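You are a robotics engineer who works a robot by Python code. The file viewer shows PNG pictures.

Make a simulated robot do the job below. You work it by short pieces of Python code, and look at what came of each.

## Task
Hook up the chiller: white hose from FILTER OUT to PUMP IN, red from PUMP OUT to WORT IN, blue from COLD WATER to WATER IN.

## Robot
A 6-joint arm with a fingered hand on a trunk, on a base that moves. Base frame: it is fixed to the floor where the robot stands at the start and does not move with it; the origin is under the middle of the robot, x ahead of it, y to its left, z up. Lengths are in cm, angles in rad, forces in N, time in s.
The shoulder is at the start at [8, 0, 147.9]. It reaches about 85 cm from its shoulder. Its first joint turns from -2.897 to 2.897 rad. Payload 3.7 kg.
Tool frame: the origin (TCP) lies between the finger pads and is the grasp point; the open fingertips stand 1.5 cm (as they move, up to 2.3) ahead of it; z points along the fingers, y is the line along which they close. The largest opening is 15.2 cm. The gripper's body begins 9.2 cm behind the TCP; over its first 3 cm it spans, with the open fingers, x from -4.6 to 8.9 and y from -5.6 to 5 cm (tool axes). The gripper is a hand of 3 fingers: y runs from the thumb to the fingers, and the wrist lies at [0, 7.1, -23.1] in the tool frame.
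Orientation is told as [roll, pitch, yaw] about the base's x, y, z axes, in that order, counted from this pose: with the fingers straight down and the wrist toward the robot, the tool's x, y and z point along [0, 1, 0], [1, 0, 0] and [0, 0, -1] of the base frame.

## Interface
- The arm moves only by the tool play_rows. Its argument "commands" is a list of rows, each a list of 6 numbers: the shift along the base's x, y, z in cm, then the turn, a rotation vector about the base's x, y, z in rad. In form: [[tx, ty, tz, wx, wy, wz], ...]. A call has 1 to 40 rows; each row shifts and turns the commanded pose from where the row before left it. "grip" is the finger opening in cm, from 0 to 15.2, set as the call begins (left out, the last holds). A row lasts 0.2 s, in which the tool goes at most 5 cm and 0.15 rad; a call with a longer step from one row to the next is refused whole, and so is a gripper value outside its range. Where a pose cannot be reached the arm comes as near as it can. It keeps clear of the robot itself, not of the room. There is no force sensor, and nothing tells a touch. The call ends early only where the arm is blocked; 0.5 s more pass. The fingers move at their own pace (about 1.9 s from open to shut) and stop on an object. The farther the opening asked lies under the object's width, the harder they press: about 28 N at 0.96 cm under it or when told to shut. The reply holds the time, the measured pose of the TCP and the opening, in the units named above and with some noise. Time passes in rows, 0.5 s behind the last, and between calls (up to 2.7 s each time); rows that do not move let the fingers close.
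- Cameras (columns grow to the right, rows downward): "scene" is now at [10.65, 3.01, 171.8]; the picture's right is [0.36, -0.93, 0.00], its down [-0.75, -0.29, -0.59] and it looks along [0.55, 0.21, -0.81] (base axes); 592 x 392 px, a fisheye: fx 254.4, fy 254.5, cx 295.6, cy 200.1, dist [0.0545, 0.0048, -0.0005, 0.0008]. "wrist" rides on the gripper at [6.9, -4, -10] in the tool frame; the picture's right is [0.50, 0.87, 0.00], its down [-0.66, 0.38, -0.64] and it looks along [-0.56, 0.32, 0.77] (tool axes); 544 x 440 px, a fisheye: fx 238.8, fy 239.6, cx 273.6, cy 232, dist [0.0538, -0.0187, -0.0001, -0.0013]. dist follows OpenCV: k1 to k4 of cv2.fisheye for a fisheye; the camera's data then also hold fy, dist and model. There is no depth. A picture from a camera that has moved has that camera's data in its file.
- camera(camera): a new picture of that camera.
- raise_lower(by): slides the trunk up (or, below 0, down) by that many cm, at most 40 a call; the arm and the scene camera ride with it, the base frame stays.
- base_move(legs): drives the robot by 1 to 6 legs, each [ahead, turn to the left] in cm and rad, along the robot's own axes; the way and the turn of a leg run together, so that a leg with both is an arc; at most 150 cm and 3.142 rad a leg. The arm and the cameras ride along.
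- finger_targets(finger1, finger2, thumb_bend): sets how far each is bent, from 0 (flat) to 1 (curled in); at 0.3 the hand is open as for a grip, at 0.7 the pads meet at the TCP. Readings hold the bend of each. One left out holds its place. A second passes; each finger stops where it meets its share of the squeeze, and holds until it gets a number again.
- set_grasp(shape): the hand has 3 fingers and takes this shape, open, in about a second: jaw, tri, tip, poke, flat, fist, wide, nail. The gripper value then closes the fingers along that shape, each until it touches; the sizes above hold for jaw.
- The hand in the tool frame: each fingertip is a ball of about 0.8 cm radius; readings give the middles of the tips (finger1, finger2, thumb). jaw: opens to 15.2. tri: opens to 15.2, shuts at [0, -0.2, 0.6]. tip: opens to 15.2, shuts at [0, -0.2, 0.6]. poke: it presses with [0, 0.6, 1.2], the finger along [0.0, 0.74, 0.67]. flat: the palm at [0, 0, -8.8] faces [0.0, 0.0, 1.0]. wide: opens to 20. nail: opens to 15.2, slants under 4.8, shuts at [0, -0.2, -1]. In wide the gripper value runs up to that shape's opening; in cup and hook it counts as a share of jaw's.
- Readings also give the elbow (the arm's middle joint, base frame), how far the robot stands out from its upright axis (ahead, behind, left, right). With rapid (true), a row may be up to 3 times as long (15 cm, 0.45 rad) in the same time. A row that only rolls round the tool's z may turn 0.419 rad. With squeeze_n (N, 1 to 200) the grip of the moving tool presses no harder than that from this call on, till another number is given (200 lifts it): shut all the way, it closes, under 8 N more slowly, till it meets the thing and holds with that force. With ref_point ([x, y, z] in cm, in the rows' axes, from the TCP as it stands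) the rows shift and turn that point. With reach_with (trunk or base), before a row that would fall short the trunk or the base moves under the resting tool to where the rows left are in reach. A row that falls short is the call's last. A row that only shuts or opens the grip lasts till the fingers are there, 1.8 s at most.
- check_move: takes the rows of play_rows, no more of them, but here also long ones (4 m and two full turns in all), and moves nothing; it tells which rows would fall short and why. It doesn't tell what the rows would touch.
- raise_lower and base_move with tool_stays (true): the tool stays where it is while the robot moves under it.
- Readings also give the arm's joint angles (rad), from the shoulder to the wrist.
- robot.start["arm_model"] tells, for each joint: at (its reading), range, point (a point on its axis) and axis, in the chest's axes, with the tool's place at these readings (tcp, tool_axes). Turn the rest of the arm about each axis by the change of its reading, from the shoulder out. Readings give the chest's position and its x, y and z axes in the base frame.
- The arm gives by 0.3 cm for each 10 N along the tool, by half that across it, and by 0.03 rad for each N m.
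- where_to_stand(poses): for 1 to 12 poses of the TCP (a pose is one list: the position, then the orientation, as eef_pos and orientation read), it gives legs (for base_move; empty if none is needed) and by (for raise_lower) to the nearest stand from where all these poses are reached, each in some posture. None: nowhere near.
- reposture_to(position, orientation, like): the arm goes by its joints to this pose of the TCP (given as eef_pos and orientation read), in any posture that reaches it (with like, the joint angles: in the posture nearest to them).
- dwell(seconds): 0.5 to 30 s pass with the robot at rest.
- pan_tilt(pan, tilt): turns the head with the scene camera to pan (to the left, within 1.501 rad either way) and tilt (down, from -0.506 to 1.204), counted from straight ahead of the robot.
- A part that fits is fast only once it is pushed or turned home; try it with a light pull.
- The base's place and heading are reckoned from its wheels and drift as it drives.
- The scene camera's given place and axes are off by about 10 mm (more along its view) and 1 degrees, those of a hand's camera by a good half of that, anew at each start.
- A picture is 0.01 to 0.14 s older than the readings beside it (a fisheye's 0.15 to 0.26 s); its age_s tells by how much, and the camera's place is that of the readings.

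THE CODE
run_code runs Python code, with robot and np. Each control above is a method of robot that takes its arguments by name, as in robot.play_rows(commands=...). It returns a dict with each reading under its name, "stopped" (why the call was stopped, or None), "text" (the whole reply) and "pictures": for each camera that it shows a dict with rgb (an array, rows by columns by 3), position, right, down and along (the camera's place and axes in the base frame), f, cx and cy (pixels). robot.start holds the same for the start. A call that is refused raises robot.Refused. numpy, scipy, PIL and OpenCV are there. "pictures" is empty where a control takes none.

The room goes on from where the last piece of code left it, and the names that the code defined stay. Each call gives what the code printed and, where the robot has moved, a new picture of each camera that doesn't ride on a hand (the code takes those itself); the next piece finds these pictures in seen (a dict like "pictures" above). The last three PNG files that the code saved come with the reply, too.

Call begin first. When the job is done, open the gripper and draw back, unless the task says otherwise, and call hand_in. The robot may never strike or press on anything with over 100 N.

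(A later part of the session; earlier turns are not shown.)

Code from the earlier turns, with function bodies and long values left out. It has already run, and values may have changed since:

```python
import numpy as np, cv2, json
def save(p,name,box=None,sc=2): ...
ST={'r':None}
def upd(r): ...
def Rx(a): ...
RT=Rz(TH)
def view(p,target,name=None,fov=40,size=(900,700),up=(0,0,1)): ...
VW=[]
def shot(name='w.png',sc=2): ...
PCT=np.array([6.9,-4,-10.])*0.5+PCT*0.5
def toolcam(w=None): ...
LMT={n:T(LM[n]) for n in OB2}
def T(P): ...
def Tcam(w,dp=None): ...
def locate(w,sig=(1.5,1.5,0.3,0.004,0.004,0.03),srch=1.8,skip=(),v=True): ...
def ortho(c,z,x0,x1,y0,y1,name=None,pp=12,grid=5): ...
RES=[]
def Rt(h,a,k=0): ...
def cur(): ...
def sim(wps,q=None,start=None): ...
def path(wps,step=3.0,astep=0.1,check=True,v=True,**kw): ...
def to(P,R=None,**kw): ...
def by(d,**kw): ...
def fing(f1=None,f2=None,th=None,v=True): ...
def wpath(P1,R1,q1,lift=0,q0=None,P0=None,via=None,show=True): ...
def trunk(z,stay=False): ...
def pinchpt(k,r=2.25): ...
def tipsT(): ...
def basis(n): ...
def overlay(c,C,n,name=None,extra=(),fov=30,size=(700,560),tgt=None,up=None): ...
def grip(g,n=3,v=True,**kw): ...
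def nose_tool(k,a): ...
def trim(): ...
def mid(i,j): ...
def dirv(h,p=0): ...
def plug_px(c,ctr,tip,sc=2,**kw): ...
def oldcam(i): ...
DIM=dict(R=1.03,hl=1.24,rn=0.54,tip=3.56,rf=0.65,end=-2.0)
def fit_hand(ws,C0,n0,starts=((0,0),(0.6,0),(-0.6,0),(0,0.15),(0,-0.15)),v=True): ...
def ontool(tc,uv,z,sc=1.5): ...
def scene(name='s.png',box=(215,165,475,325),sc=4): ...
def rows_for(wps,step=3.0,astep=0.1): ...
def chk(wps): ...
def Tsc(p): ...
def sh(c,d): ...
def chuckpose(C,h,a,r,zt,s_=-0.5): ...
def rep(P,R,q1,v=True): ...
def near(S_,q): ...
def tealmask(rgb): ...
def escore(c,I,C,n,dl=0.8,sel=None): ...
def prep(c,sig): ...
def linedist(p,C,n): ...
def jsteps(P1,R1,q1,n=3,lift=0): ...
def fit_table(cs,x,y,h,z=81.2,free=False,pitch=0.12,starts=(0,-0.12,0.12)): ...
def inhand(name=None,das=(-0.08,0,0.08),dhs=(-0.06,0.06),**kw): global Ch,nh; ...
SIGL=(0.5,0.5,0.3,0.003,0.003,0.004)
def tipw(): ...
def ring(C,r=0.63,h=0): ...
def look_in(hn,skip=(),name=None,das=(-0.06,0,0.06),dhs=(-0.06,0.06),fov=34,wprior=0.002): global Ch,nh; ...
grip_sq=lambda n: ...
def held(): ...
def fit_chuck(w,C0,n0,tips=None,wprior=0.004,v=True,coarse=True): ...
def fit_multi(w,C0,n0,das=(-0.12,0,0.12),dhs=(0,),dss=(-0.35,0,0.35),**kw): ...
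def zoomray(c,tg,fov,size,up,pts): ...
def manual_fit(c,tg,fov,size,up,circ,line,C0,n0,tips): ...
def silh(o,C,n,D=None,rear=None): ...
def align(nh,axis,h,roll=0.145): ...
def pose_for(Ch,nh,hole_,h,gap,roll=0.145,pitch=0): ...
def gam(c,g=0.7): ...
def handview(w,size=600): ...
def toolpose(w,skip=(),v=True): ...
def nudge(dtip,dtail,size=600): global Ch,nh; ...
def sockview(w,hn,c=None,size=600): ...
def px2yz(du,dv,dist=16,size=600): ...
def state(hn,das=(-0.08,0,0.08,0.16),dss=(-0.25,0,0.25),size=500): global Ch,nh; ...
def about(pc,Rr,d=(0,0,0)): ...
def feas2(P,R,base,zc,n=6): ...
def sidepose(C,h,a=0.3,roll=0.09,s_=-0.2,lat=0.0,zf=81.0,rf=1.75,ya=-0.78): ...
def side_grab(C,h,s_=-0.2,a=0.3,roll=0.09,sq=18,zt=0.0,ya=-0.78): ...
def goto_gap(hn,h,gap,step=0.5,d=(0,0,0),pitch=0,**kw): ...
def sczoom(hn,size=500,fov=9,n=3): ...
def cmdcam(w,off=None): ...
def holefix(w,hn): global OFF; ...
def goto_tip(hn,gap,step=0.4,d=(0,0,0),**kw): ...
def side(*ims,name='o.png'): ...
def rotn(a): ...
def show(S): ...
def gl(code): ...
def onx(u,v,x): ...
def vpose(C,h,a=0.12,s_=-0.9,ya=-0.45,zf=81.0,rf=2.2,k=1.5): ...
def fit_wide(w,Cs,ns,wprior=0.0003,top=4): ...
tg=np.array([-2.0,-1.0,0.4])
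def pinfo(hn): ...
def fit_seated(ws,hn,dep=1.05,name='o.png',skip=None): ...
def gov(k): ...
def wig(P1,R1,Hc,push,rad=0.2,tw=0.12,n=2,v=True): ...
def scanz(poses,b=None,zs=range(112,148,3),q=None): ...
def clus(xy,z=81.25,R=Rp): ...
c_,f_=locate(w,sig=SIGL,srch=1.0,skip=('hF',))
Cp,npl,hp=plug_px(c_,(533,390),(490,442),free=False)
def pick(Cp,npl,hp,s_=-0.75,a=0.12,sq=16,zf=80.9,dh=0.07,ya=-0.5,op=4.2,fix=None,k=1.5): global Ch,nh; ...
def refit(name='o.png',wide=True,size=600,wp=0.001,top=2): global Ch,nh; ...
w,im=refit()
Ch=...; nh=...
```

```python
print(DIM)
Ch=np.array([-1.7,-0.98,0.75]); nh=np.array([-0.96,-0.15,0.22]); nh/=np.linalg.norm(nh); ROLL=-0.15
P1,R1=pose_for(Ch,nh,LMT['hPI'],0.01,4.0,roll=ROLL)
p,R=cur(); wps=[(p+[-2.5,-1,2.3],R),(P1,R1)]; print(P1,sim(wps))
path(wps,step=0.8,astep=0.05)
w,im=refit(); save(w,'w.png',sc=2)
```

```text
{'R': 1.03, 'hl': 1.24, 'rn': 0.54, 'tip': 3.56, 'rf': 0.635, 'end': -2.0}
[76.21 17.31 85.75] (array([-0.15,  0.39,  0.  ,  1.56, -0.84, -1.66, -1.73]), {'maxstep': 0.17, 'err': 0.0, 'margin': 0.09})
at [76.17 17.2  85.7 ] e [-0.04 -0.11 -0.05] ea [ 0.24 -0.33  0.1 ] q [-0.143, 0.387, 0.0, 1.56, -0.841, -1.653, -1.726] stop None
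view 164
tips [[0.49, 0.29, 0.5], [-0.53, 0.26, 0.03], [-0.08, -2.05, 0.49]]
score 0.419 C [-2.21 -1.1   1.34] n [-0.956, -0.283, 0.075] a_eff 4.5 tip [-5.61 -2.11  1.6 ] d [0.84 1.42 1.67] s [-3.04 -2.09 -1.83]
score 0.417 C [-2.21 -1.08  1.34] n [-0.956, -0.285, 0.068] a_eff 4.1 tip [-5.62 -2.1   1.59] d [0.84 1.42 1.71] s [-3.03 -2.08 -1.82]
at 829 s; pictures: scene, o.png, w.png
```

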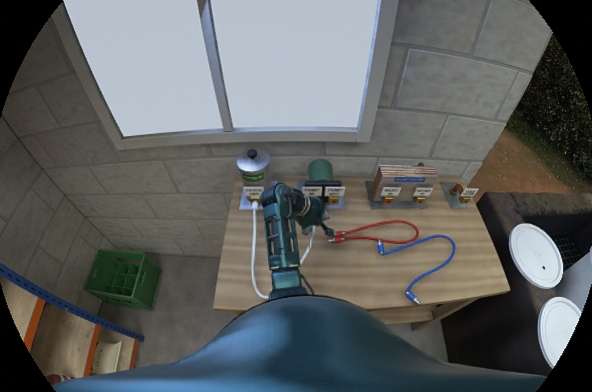

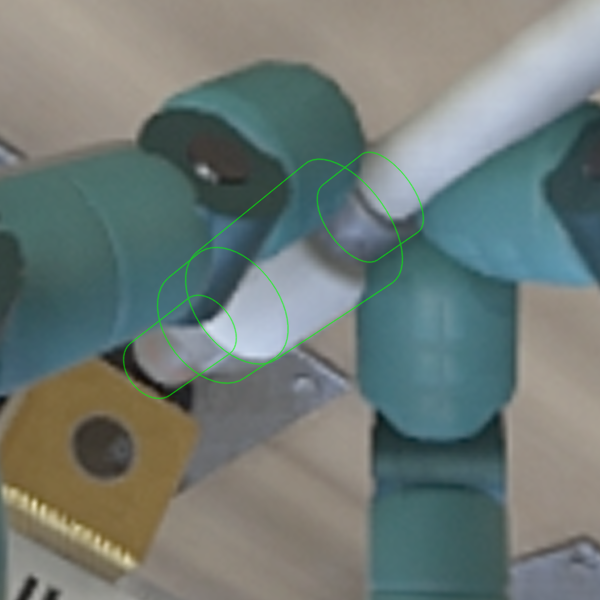

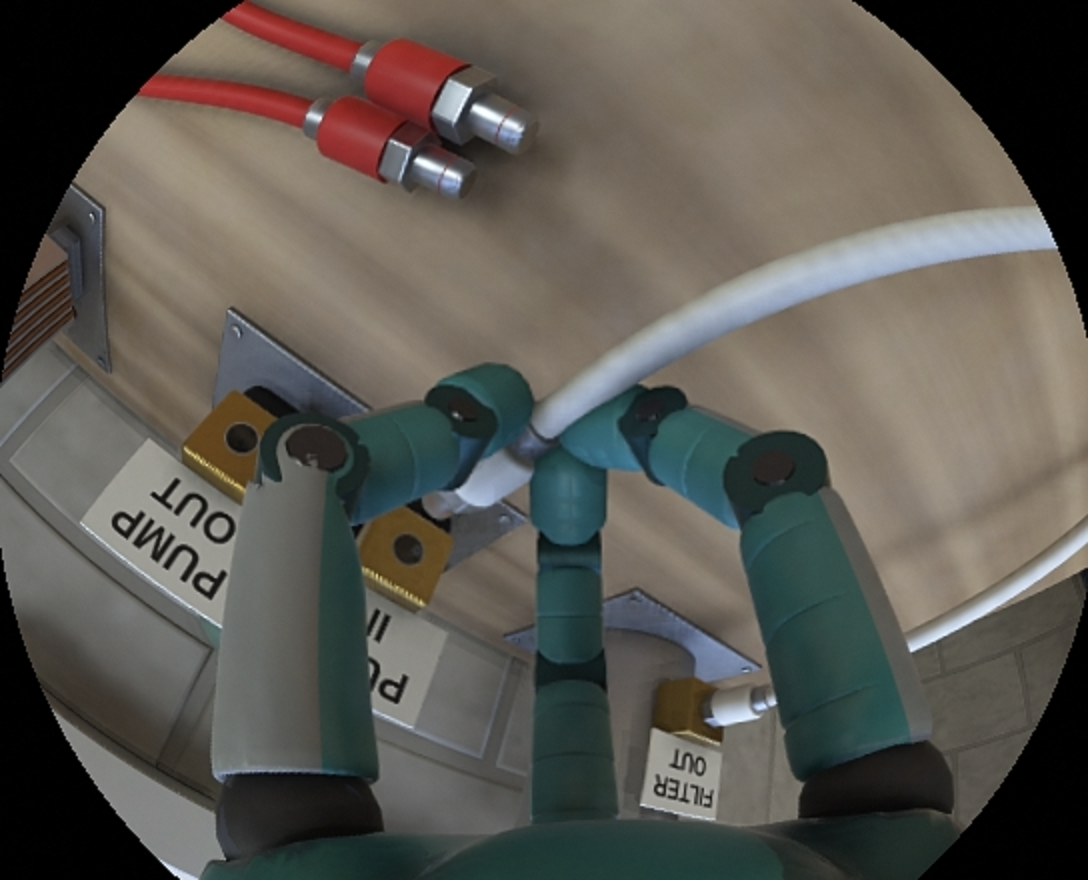

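```python
p,R=cur()
wps=[(np.array([77.0,21.5,84.0]),Rt(-0.0,0.2,1.5)),(np.array([76.5,23.0,82.4]),Rt(0.05,0.15,1.5))]; path(wps,step=0.7,astep=0.05); print(tipsT())
grip(4.8,6); by([0,0,4],step=1.0,v=False); grip(5.5,2,v=False)
w=shot('w.png',2); c_,f_=locate(w,sig=SIGL,srch=1.0,skip=('hF',))
ortho(c_,81.2,70,90,14,34,'o.png',pp=30,grid=2)
```

```text
at [76.35 22.91 82.37] e [-0.15 -0.09 -0.03] ea [0.11 0.01 0.32] q [-0.202, 0.478, 0.0, 1.335, -0.721, -1.738, -1.515] stop None
[[75.92 23.18 81.8 ]
 [76.96 23.3  82.32]
 [76.53 20.85 81.79]]
bend [0.57, 0.57, 0.57] tips [[2.87, 1.74, 0.66], [-2.82, 1.53, 0.6], [0.07, -3.41, 0.64]] 4.88
view 165
locate n 8 rms 0.09 shift [-0.06 -0.05  0.05] deg [-0.06 -0.   -0.09]
at 836 s; pictures: scene, w.png, o.png
```

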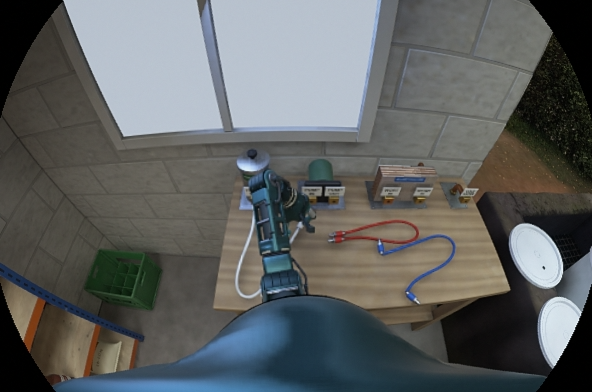

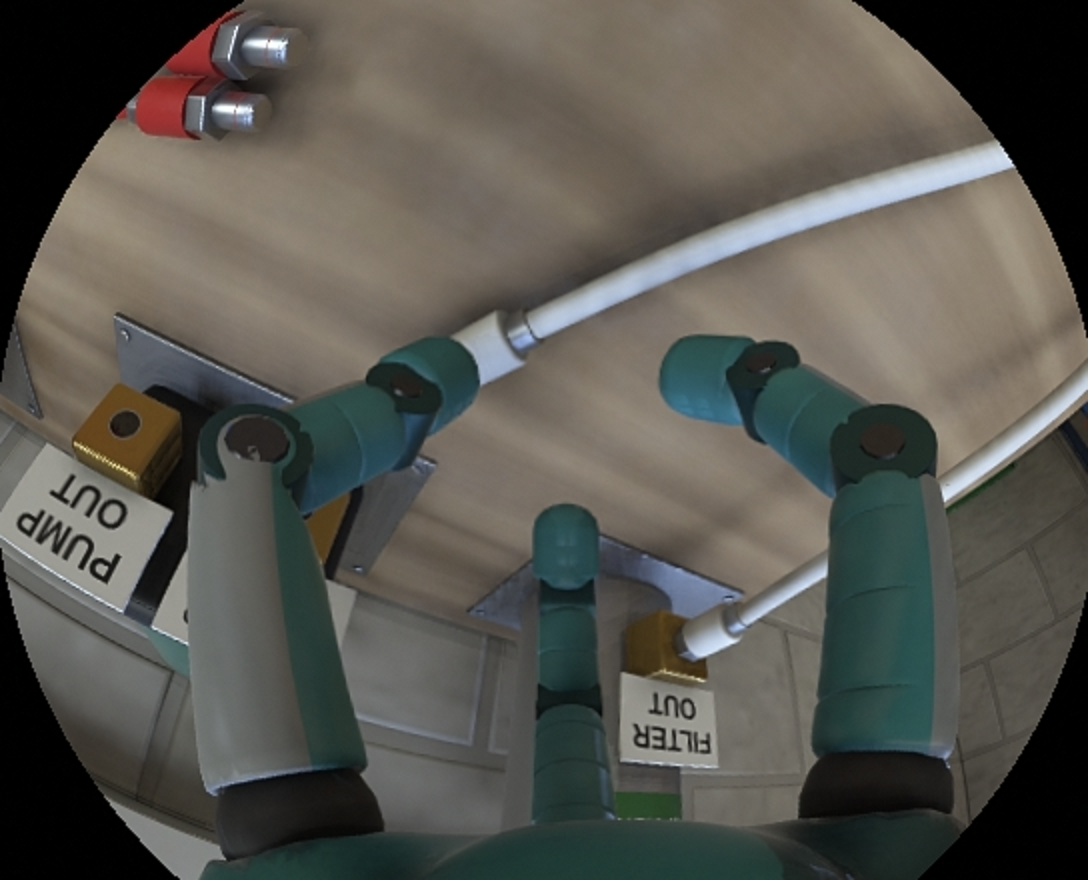

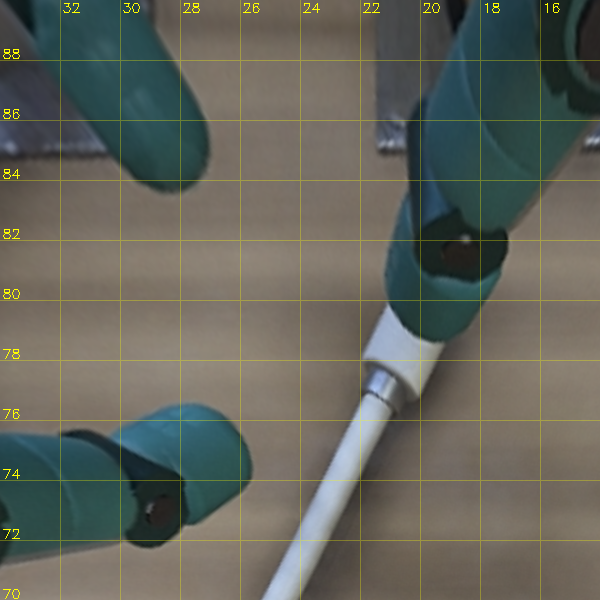

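```python
hp=np.radians(-28)
Pg,Rgr=sidepose([78.6,20.4],hp,a=0.18,roll=0.05,s_=-0.2,lat=0.45,zf=85)
Pl,Rl=sidepose([78.6,20.4],hp,a=0.18,roll=0.05,s_=-0.2,lat=0.45,zf=80.8)
scanz([(Pg,Rgr),(Pl,Rl)],zs=range(128,140,2))
```

```text
128   --   | q4 1.08 q6 -1.98 q7 -1.0
130   --   | q4 1.01 q6 -1.92 q7 -1.0
132 q4 1.09 q6 -1.98 q7 -1.0 | q4 0.92 q6 -1.85 q7 -0.9
134 q4 1.01 q6 -1.92 q7 -1.0 | q4 0.81 q6 -1.78 q7 -0.9
136 q4 0.93 q6 -1.86 q7 -0.9 | q4 0.67 q6 -1.69 q7 -0.8
138 q4 0.82 q6 -1.78 q7 -0.9 | q4 0.45 q6 -1.56 q7 -0.7
at 836 s; pictures: none, as the robot has not moved
```

```python
trunk(133.5); to(Pg,Rgr,step=1.5); RES[:]=RES[-1:]; by([0,0,0],v=False); trim(); to(Pg,Rgr)
grip(5.6,2,v=False,squeeze_n=10); fing(0.648,0.648)
w=shot('w.png',2); c_,f_=locate(w,sig=SIGL,srch=1.0,skip=('hF',))
Cp,npl,hp=fit_table([Tcam(w)],78.65,20.45,hp)
overlay(gam(Tcam(w)),Cp,npl,'o.png',fov=30,size=(500,500))
```

```text
chest [15.01, 24.48, 133.42] None [76.51 22.85 88.87]
at [78.75 21.38 85.83] e [-0.15 -0.23  0.06] ea [-0.1  -0.07  0.41] q [-0.161, 0.656, 0.0, 1.061, -0.654, -1.944, -1.028] stop None
at [78.89 21.67 85.79] e [-0.02  0.07  0.02] ea [-0.1  -0.07 -0.1 ] q [-0.164, 0.665, 0.0, 1.038, -0.648, -1.943, -1.009] stop None
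bend [0.63, 0.63, 0.55] tips [[1.95, 1.14, 0.7], [-1.81, 1.06, 0.66], [0.02, -3.62, 0.62]]
view 166
locate n 5 rms 0.39 shift [-0.08 -0.11  0.04] deg [ 0.11  0.01 -0.11]
plug [78.45 20.66 81.2 ] h -26.7 pitch 6.9 score 0.305
at 842 s; pictures: scene, w.png, o.png
```

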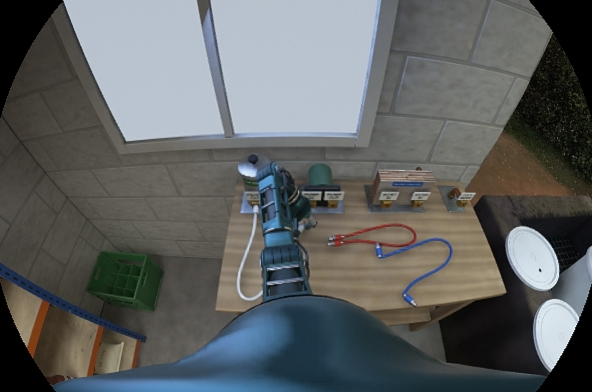

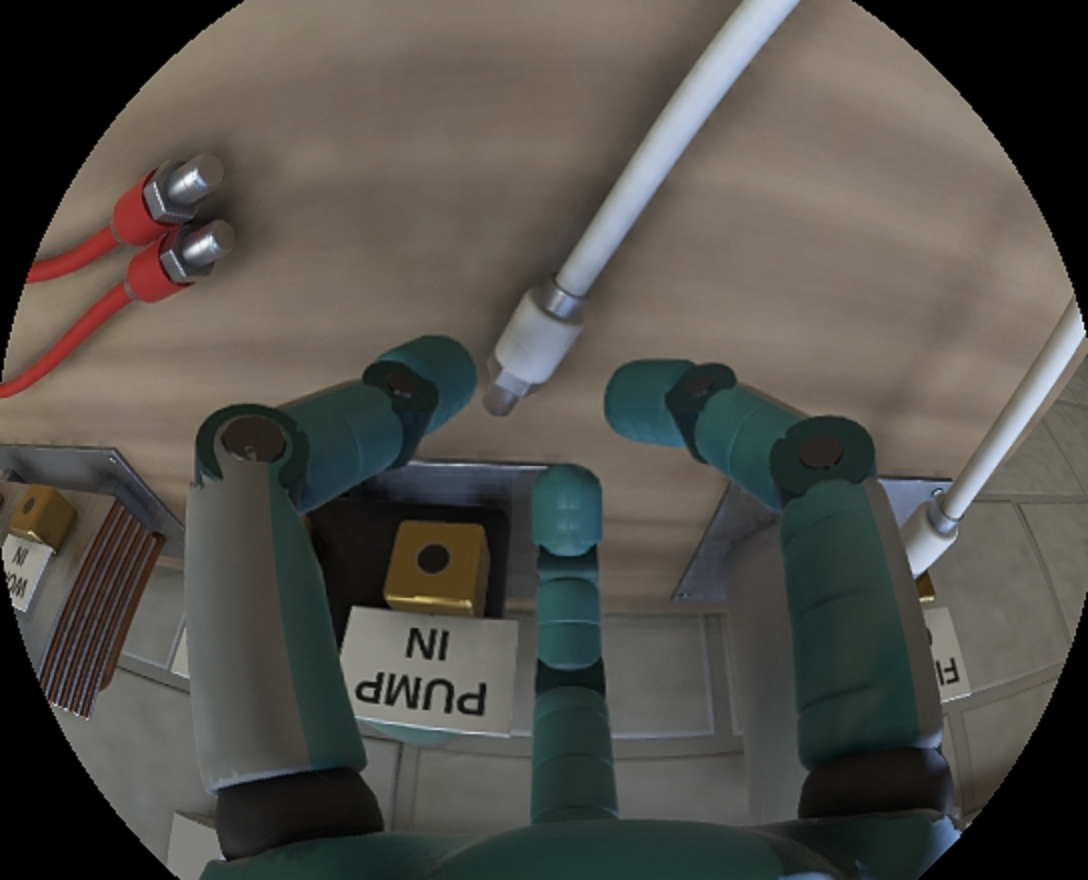

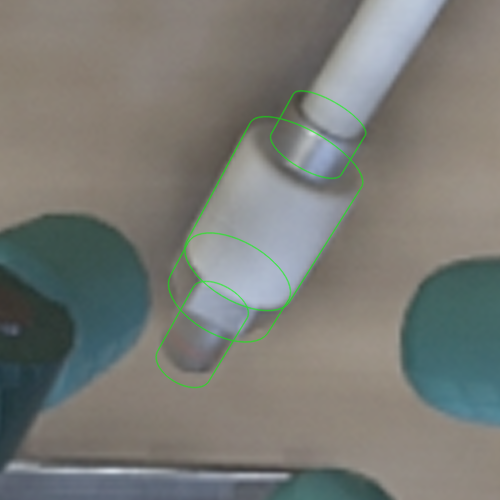

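```python
Cp,npl,hp=fit_table([Tcam(w)],Cp[0],Cp[1],hp,pitch=0.0)
fing(0.675,0.675)
Ch,nh=side_grab(Cp,hp,s_=-0.1,a=0.13,roll=0.05,sq=18)
by([0,0,1.5],step=0.5)
Ch=Ch+[-0.3,-0.1,0]; tg=np.array([-1.3,-1.0,0.5])
w,im=refit(); save(w,'w.png',sc=2)
```

```text
plug [78.61 20.59 81.2 ] h -25.4 pitch 0.0 score 0.304
bend [0.66, 0.67, 0.55] tips [[1.3, 0.75, 0.64], [-1.25, 0.68, 0.69], [0.02, -3.62, 0.62]]
bend [0.67, 0.67, 0.57] tips [[1.24, 0.75, 0.68], [-1.25, 0.68, 0.69], [-0.06, -3.4, 0.73]]
at [78.76 21.44 81.75] e [-0.04  0.05  0.25] ea [-0.54 -0.06 -0.25] q [-0.15, 0.709, 0.0, 0.805, -0.611, -1.791, -0.963] stop None
[[78.09 22.51 80.95]
 [80.26 21.49 81.26]
 [77.44 18.33 80.89]]
bend [0.71, 0.71, 0.59] tips [[0.59, 0.42, 0.54], [-0.48, 0.35, 0.55], [-0.02, -2.86, 0.62]] 2.17
[[78.54 22.03 81.09]
 [79.47 21.5  81.22]
 [77.67 18.81 80.96]]
at [78.92 21.43 83.01] e [0.12 0.04 0.01] ea [ 0.13 -0.13 -0.24] q [-0.145, 0.693, 0.0, 0.888, -0.611, -1.84, -1.009] stop None
view 167
tips [[0.59, 0.42, 0.54], [-0.52, 0.31, 0.45], [-0.02, -2.86, 0.62]]
score 0.360 C [-0.16 -1.37  0.23] n [-0.993, -0.019, 0.118] a_eff 6.8 tip [-3.7  -1.44  0.65] d [1.82 1.69 1.55] s [-0.74  0.35 -0.07]
score 0.360 C [-0.17 -1.37  0.24] n [-0.993, -0.019, 0.118] a_eff 6.8 tip [-3.7  -1.43  0.66] d [1.81 1.69 1.55] s [-0.75  0.34 -0.07]
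at 851 s; pictures: scene, o.png, w.png
```

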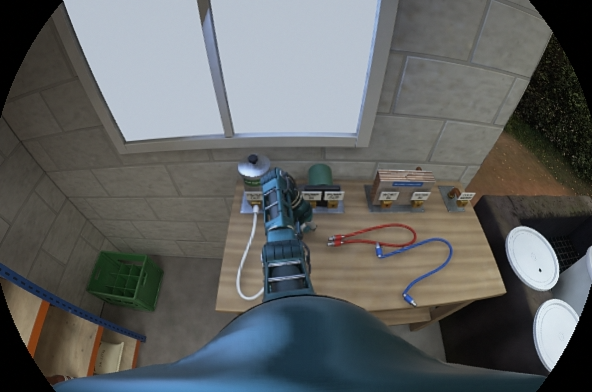

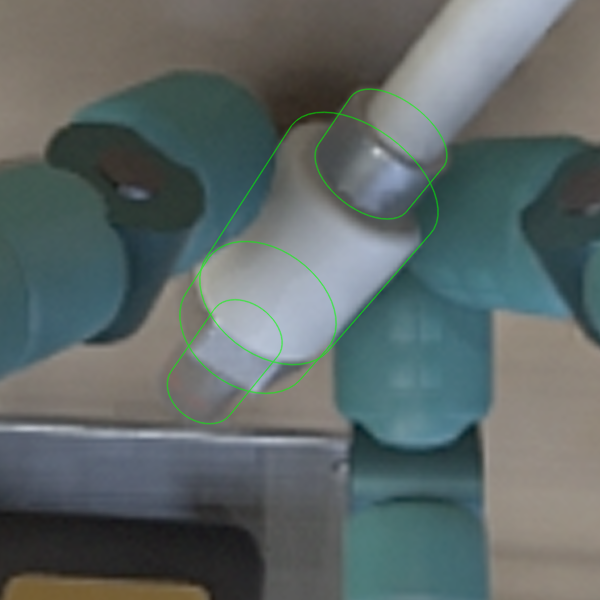

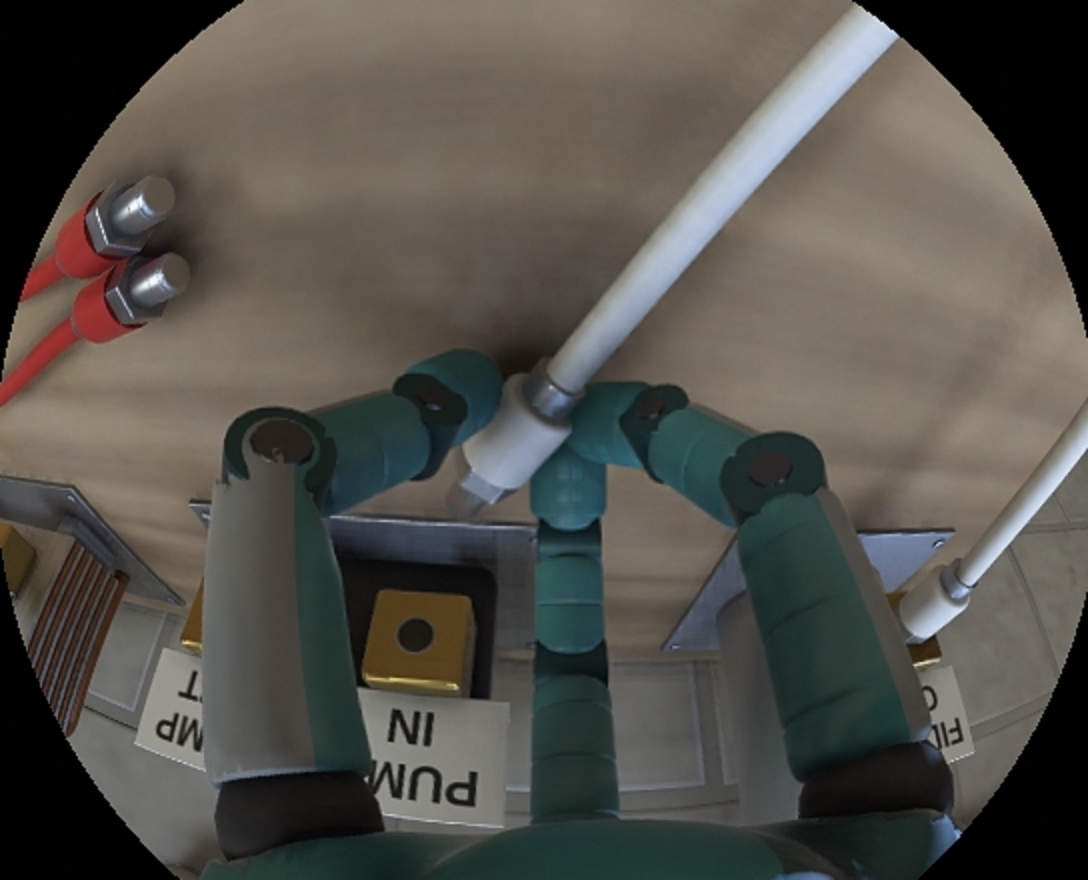

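```python
Ch=np.array([-0.28,-1.32,0.36]); ROLL=-0.4; OFF=np.zeros(3)
P1,R1=pose_for(Ch,nh,LMT['hPI'],0.013,3.0,roll=ROLL); Pf,Rf=pose_for(Ch,nh,LMT['hPI'],0.013,-2.3,roll=ROLL)
scanz([(P1,R1),(Pf,Rf)],zs=range(118,134,3))
p,R=cur(); wps=[(p+[-0.8,-0.5,2.0],R),(P1,R1)]; print(P1,sim(wps))
```

```text
118 q4 1.39 q6 -1.90 q7 -1.9 | q4 1.03 q6 -1.81 q7 -1.7
121 q4 1.33 q6 -1.87 q7 -1.8 | q4 0.96 q6 -1.77 q7 -1.6
124 q4 1.26 q6 -1.83 q7 -1.7 | q4 0.86 q6 -1.73 q7 -1.5
127 q4 1.17 q6 -1.79 q7 -1.6 | q4 0.72 q6 -1.67 q7 -1.4
130 q4 1.07 q6 -1.74 q7 -1.5 | q4 0.49 q6 -1.59 q7 -1.3
133 q4 0.93 q6 -1.69 q7 -1.4 |   --  
[78.8  17.92 85.29] (array([-0.26,  0.63,  0.  ,  0.91, -1.1 , -1.68, -1.36]), {'maxstep': 0.08, 'err': 0.0, 'margin': 0.08})
at 851 s; pictures: none, as the robot has not moved
```

```python
path(wps,step=0.8,astep=0.05); trunk(125,stay=True); by([0,0,0])
OFF=np.mean(RES[-2:],0)[:3]
w,im=refit(None,wide=False); holefix(w,'hPI'); pinfo('hPI')
def sock2(w,hn,size=600,fov=30):
    p,R=cur(); p=p+OFF
    return overlay(gam(toolcam(w)),Ch,nh,fov=fov,size=(size,size),tgt=Ch+nh*2.2,extra=[(ring(LMT[hn])-p)@R])
side(im,sock2(w,'hPI'))
```

```text
at [78.93 18.03 85.23] e [ 0.13  0.11 -0.07] ea [ 0.17 -0.09  0.2 ] q [-0.262, 0.632, 0.0, 0.906, -1.093, -1.677, -1.363] stop None
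chest [15.05, 24.39, 124.98] None [78.92 17.93 85.09]
at [78.92 17.94 85.08] e [ 0.12  0.02 -0.22] ea [ 0.22  0.02 -0.01] q [-0.26, 0.632, 0.0, 1.23, -1.145, -1.819, -1.66] stop None
view 168
tips [[0.61, 0.26, 0.57], [-0.52, 0.31, 0.45], [-0.01, -2.98, 0.52]]
score 0.387 C [-0.5  -1.3   0.63] n [-0.991, -0.131, -0.019] a_eff -1.1 tip [-4.03 -1.77  0.56] d [1.41 1.61 1.73] s [-1.31 -0.19 -0.27]
score 0.387 C [-0.55 -1.29  0.66] n [-0.992, -0.126, -0.013] a_eff -0.7 tip [-4.08 -1.74  0.61] d [1.4  1.6  1.75] s [-1.34 -0.23 -0.32]
hole dia 1.27 seen at [0.   0.04 0.02]
OFF [ 0.12  0.03 -0.16]
tip-hole [-2.68 -0.26  0.22] yaw -2.2 pitch 9.7
at 858 s; pictures: scene, o.png
```

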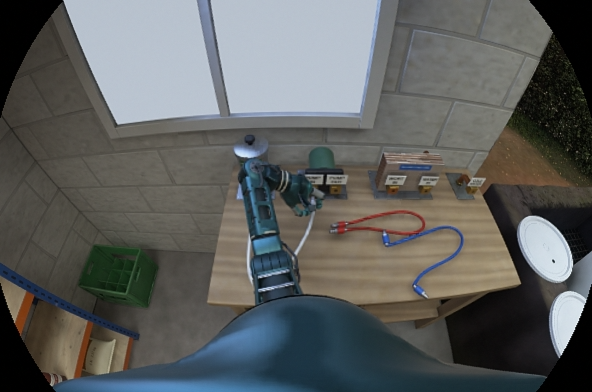

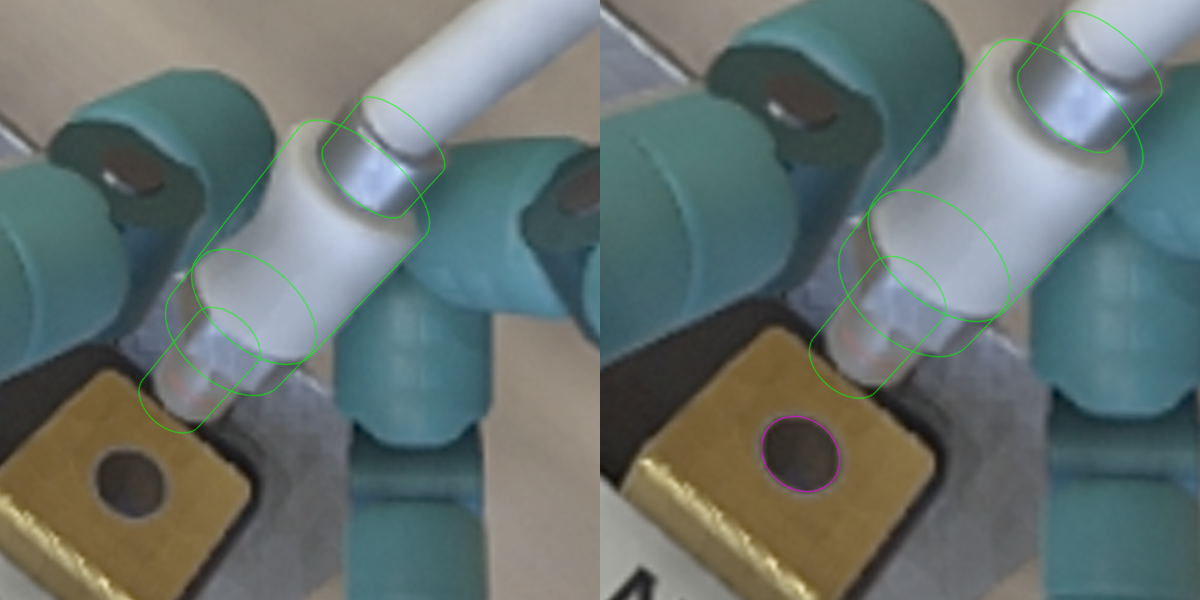

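```python
Ch=np.array([-0.42,-1.3,0.55]); nh=np.array([-0.997,-0.07,0.04]); nh/=np.linalg.norm(nh); pinfo('hPI')
goto_gap('hPI',0.013,1.1,step=0.4)
w,im=refit(None,wide=False); pinfo('hPI')
side(view(gam(toolcam(w)),Ch+nh*1.2,None,22,(700,700),up=-toolcam(w)['down'])[0],overlay(gam(toolcam(w)),Ch,nh,fov=22,size=(700,700),tgt=Ch+nh*1.2,extra=[(ring(LMT['hPI'])-cur()[0]-OFF)@cur()[1]]))
```

```text
tip-hole [-2.73 -0.11  0.  ] yaw -0.2 pitch 5.3
at [80.32 17.97 85.52] e [-0.08  0.02 -0.14] ea [0.34 0.01 0.1 ] q [-0.244, 0.74, 0.0, 1.04, -1.121, -1.799, -1.679] stop None
view 169
tips [[0.61, 0.26, 0.57], [-0.52, 0.31, 0.45], [-0.01, -2.98, 0.52]]
score 0.379 C [-0.45 -1.33  0.58] n [-0.994, -0.11, 0.004] a_eff 0.2 tip [-3.98 -1.72  0.59] d [1.46 1.64 1.69] s [-1.22 -0.11 -0.25]
score 0.379 C [-0.46 -1.32  0.6 ] n [-0.994, -0.111, 0.001] a_eff 0.1 tip [-4.   -1.72  0.6 ] d [1.45 1.63 1.7 ] s [-1.24 -0.12 -0.27]
tip-hole [-1.07 -0.13  0.16] yaw -0.6 pitch 2.8
at 861 s; pictures: scene, o.png
```

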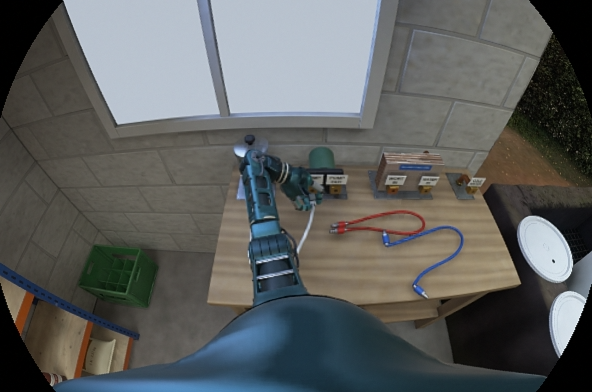

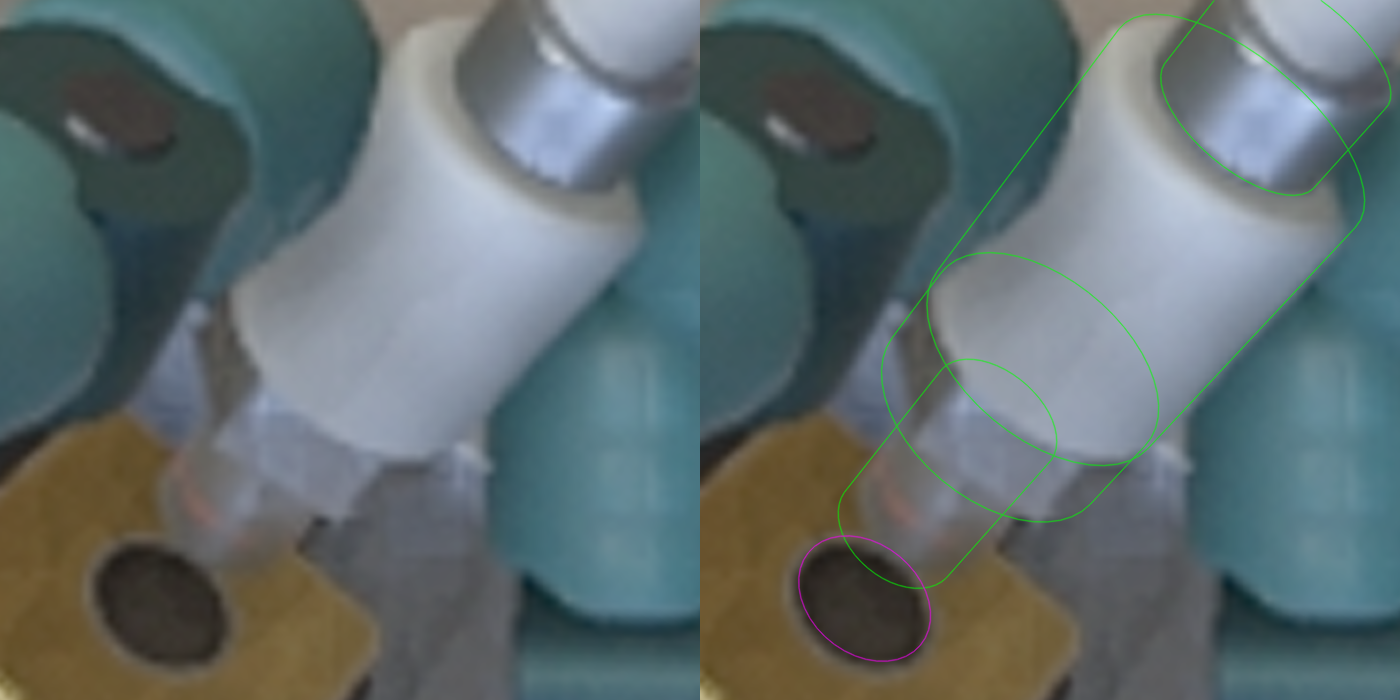

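```python
Ch=np.array([-0.43,-1.31,0.56]); nh=np.array([-0.997,-0.075,0.04]); nh/=np.linalg.norm(nh); OFF=OFF+[-0.03,0,-0.02]
def sock3(w,hn,size=550):
    return overlay(gam(toolcam(w)),Ch,nh,fov=22,size=(size,size),tgt=Ch+nh*1.5,extra=[(ring(LMT[hn])-cur()[0]-OFF)@cur()[1]])
ims=[]
for gp in (0.15,-0.45):
    goto_tip('hPI',gp,step=0.25); w=shot(None); print(ST['r']['fingertips']); ims.append(sock3(w,'hPI'))
side(*ims)
```

```text
at [81.61 18.11 85.71] e [0.25 0.13 0.03] ea [ 0.4  -0.04  0.13] q [-0.241, 0.782, 0.0, 0.96, -1.114, -1.777, -1.644] stop None
view 170
[[0.61, 0.26, 0.57], [-0.52, 0.31, 0.45], [-0.01, -2.98, 0.52]]
at [82.07 18.06 85.45] e [ 0.11  0.07 -0.23] ea [ 0.41 -0.1   0.09] q [-0.239, 0.806, 0.0, 0.904, -1.108, -1.763, -1.618] stop None
view 171
[[0.61, 0.26, 0.57], [-0.52, 0.31, 0.45], [-0.01, -2.98, 0.52]]
at 864 s; pictures: scene, o.png
```

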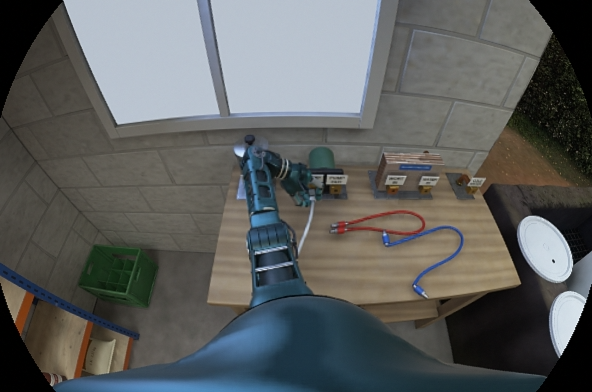

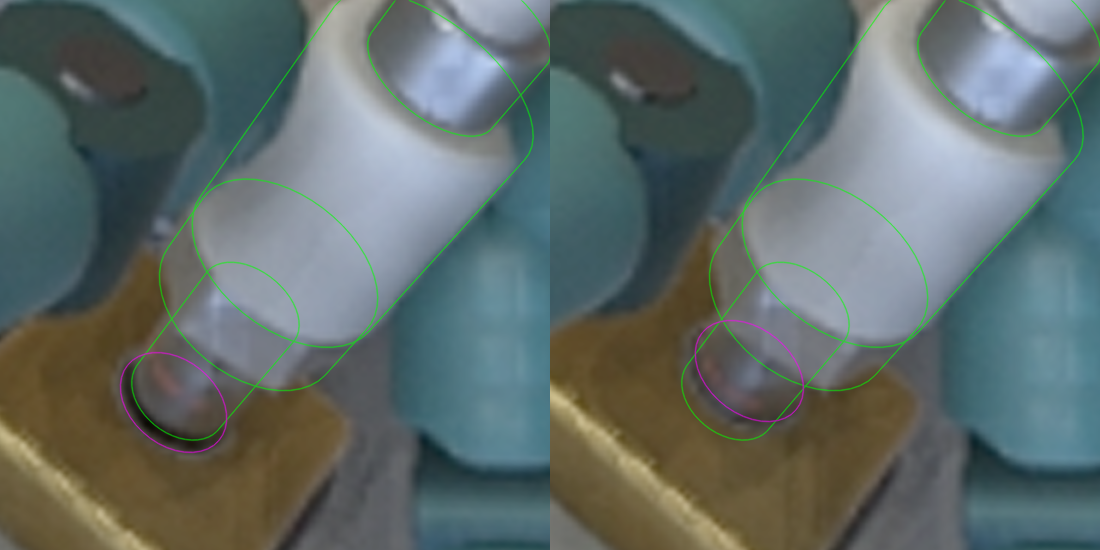

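```python
P1,R1=cur(); Hc=LMT['hPI']-OFF; D0=0.45
def stage(hn,deps,rad=0.1,tw=0.05,n=1,lim=0.8):
    ims=[]
    for dp in deps:
        wig(P1,R1,Hc,dp-D0,rad=rad,tw=tw,n=n,v=False); w=shot(None); r=upd(robot.dwell(seconds=0.5))
        pa=T(np.array(w['position'])-RT@cur()[1]@PCT); pm=(T(ST['p'])+pa)/2; gv=pm-cur()[0]-OFF
        print('cmd %.2f'%dp,'give',gv,'-> hand at %.2f'%(dp+gv[0]),r['fingertips']); ims.append(sock3(w,hn,size=500))
        if abs(gv[0])>lim: break
    side(*ims)
stage('hPI',(1.0,1.4,1.75))
```

```text
view 172
cmd 1.00 give [-0.09  0.06  0.12] -> hand at 0.91 [[0.61, 0.26, 0.57], [-0.52, 0.31, 0.45], [-0.01, -2.98, 0.52]]
view 173
cmd 1.40 give [-0.19  0.07  0.01] -> hand at 1.21 [[0.59, 0.41, 0.59], [-0.52, 0.31, 0.45], [0.07, -2.85, 0.6]]
view 174
cmd 1.75 give [-0.47  0.13  0.05] -> hand at 1.28 [[0.59, 0.41, 0.59], [-0.52, 0.31, 0.45], [0.07, -2.85, 0.6]]
at 873 s; pictures: scene, o.png
```

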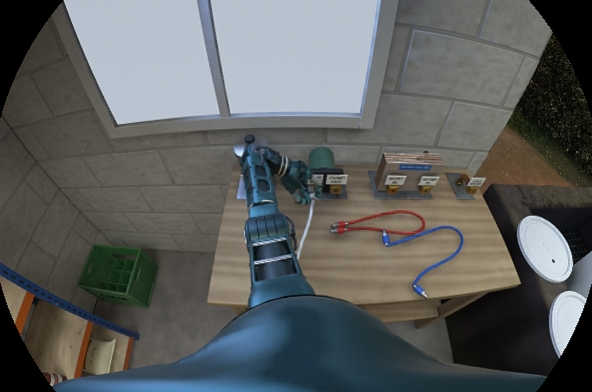

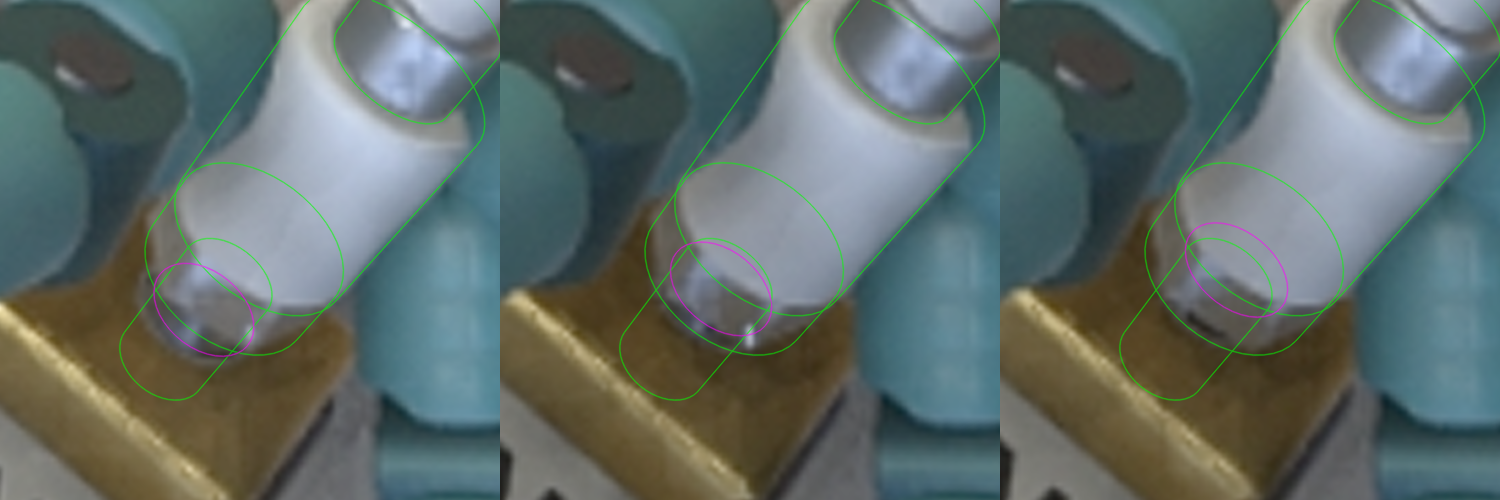

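```python
stage('hPI',(1.9,2.1),rad=0.15,tw=0.08,n=2); save(VW[-1],'w.png',sc=2)
```

```text
view 175
cmd 1.90 give [-0.33  0.12  0.02] -> hand at 1.57 [[0.59, 0.41, 0.59], [-0.52, 0.31, 0.45], [0.07, -2.85, 0.6]]
view 176
cmd 2.10 give [-0.35  0.09  0.08] -> hand at 1.75 [[0.59, 0.41, 0.59], [-0.52, 0.31, 0.45], [-0.07, -2.83, 0.57]]
at 883 s; pictures: scene, o.png, w.png
```

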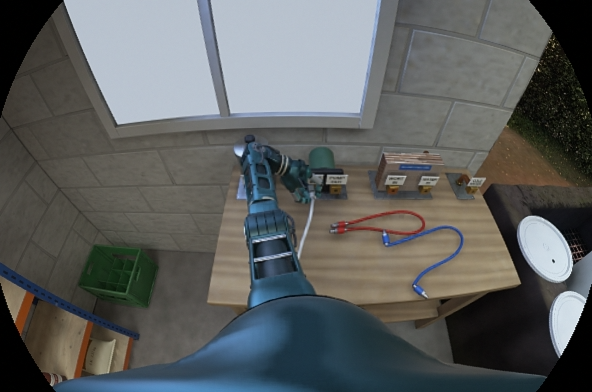

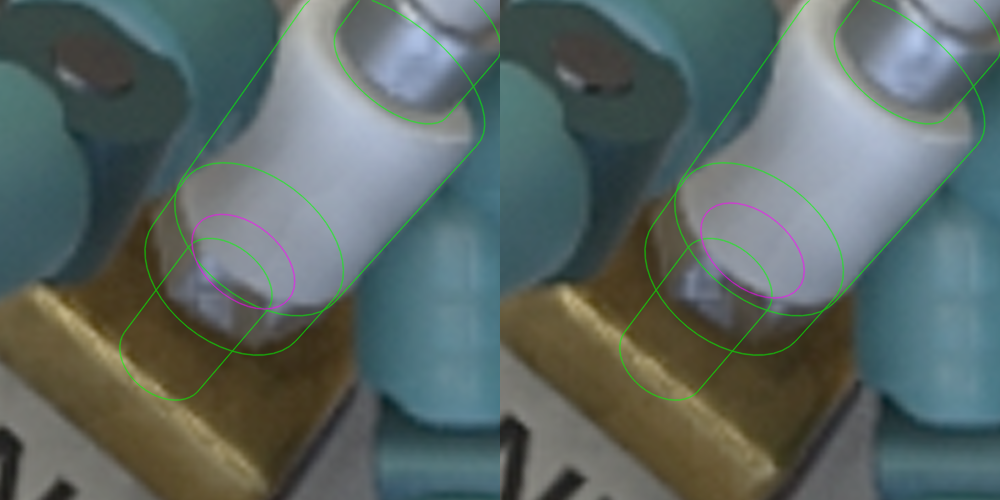

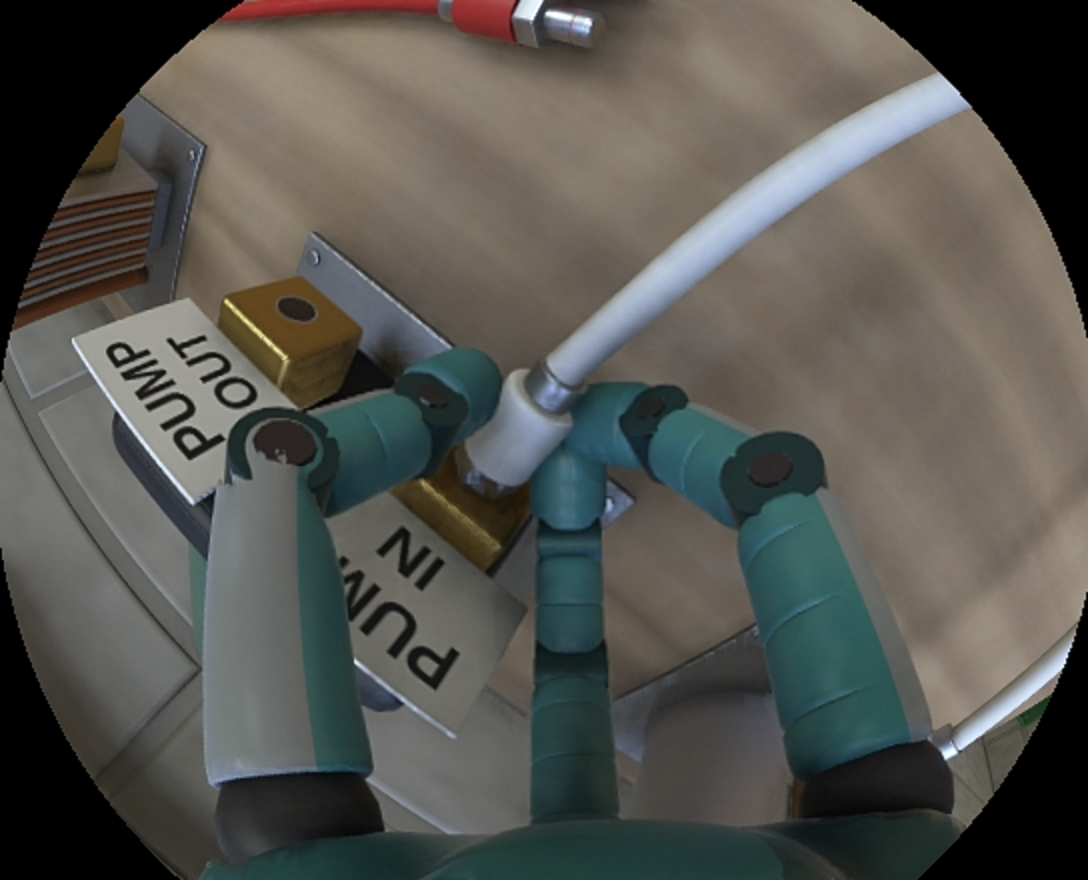

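```python
stage('hPI',(2.35,1.5,1.3),rad=0.12,tw=0.06,n=2)
```

```text
view 177
cmd 2.35 give [-0.43  0.14 -0.03] -> hand at 1.92 [[0.59, 0.41, 0.59], [-0.52, 0.31, 0.45], [0.03, -2.89, 0.59]]
view 178
cmd 1.50 give [ 0.13  0.04 -0.03] -> hand at 1.63 [[0.67, 0.26, 0.55], [-0.52, 0.31, 0.45], [0.03, -2.89, 0.59]]
view 179
cmd 1.30 give [ 0.23  0.06 -0.07] -> hand at 1.53 [[0.67, 0.26, 0.55], [-0.52, 0.31, 0.45], [0.02, -2.82, 0.59]]
at 897 s; pictures: scene, o.png
```

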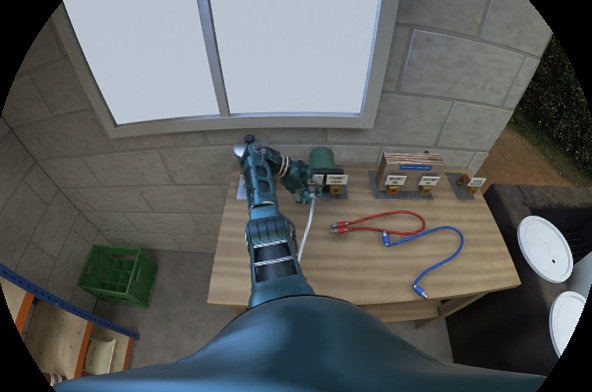

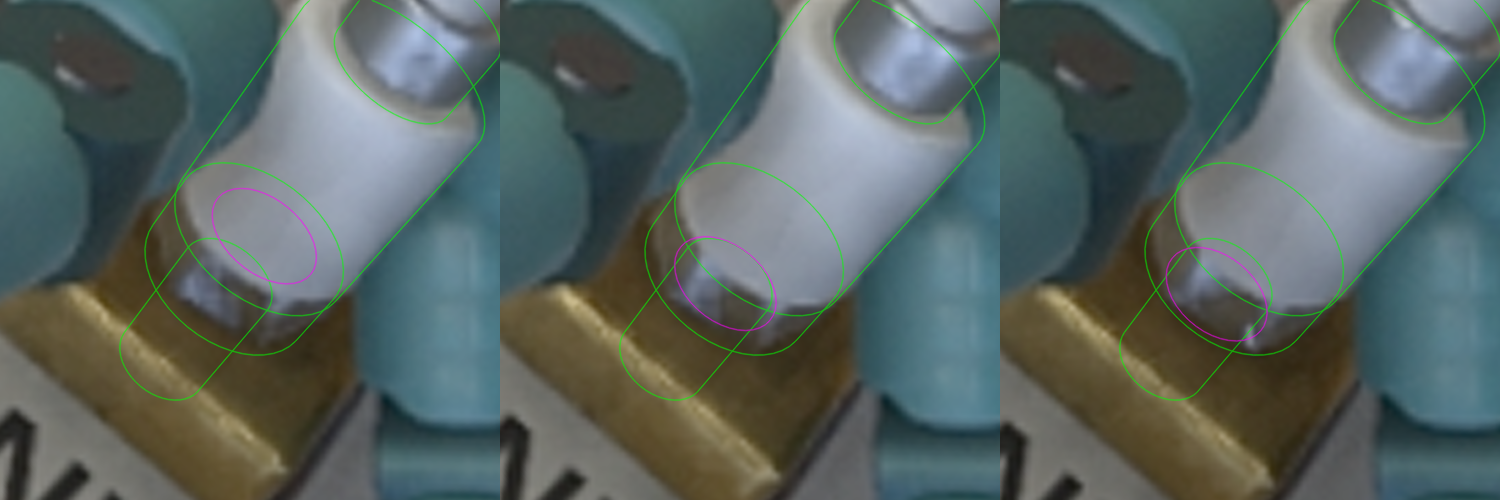

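```python
stage('hPI',(2.25,),rad=0.12,tw=0.06,n=2)
to(P1+[1.7-D0,0,0],R1,step=0.2)
grip(3.2,4); by([-0.5,0,0],step=0.3,v=False); grip(4.4,2)
p,R=cur(); to(p-R[:,2]*3.5+[-1.3,0,0],step=0.7)
def inspect_seat(hn,dep=1.5,roll2=-0.8,dz=0):
    H=LMT[hn]; ws=[]
    to(H+[-6.5,2.2,4.0],Rx(-0.25)@Rt(0,0.05,1.5),step=1.5,v=False); grip(8,4,v=False); ws.append(shot(None))
    to(H+[-6.2,3.2,3.6],Rx(roll2)@Rt(0,0.05,1.5),step=1.5,v=False); ws.append(shot(None))
    return fit_seated(ws,hn,dep=dep,skip=tuple(DONE))
DONE=['hF','hPI']
inspect_seat('hPI')
```

```text
view 180
cmd 2.25 give [-0.39  0.16 -0.05] -> hand at 1.86 [[0.67, 0.26, 0.55], [-0.52, 0.31, 0.45], [0.02, -2.82, 0.59]]
at [83.36 18.07 85.68] e [ 0.15  0.08 -0.  ] ea [ 0.07 -0.18 -0.23] q [-0.234, 0.874, 0.0, 0.766, -1.101, -1.73, -1.552] stop None
bend [0.68, 0.69, 0.61] tips [[1.14, 0.6, 0.5], [-1.0, 0.56, 0.46], [0.04, -2.79, 0.67]] 2.43
bend [0.59, 0.58, 0.58] tips [[2.57, 1.5, 0.61], [-2.67, 1.55, 0.62], [-0.01, -3.06, 0.63]] 4.39
at [81.22 19.39 88.73] e [-0.03  0.05 -0.18] ea [ 0.12 -0.12 -0.14] q [-0.271, 0.799, 0.0, 1.037, -1.143, -1.847, -1.719] stop None
view 181
view 182
locate n 6 rms 0.30 shift [-0.09  0.02 -0.05] deg [-0.09 -0.05 -0.05]
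locate n 4 rms 0.24 shift [ 0.01 -0.04 -0.06] deg [ 0.07 -0.04 -0.16]
hPI depth 1.66 yaw -1.0 pitch 4.5 off 0.02 0.04
at 914 s; pictures: scene, o.png
```

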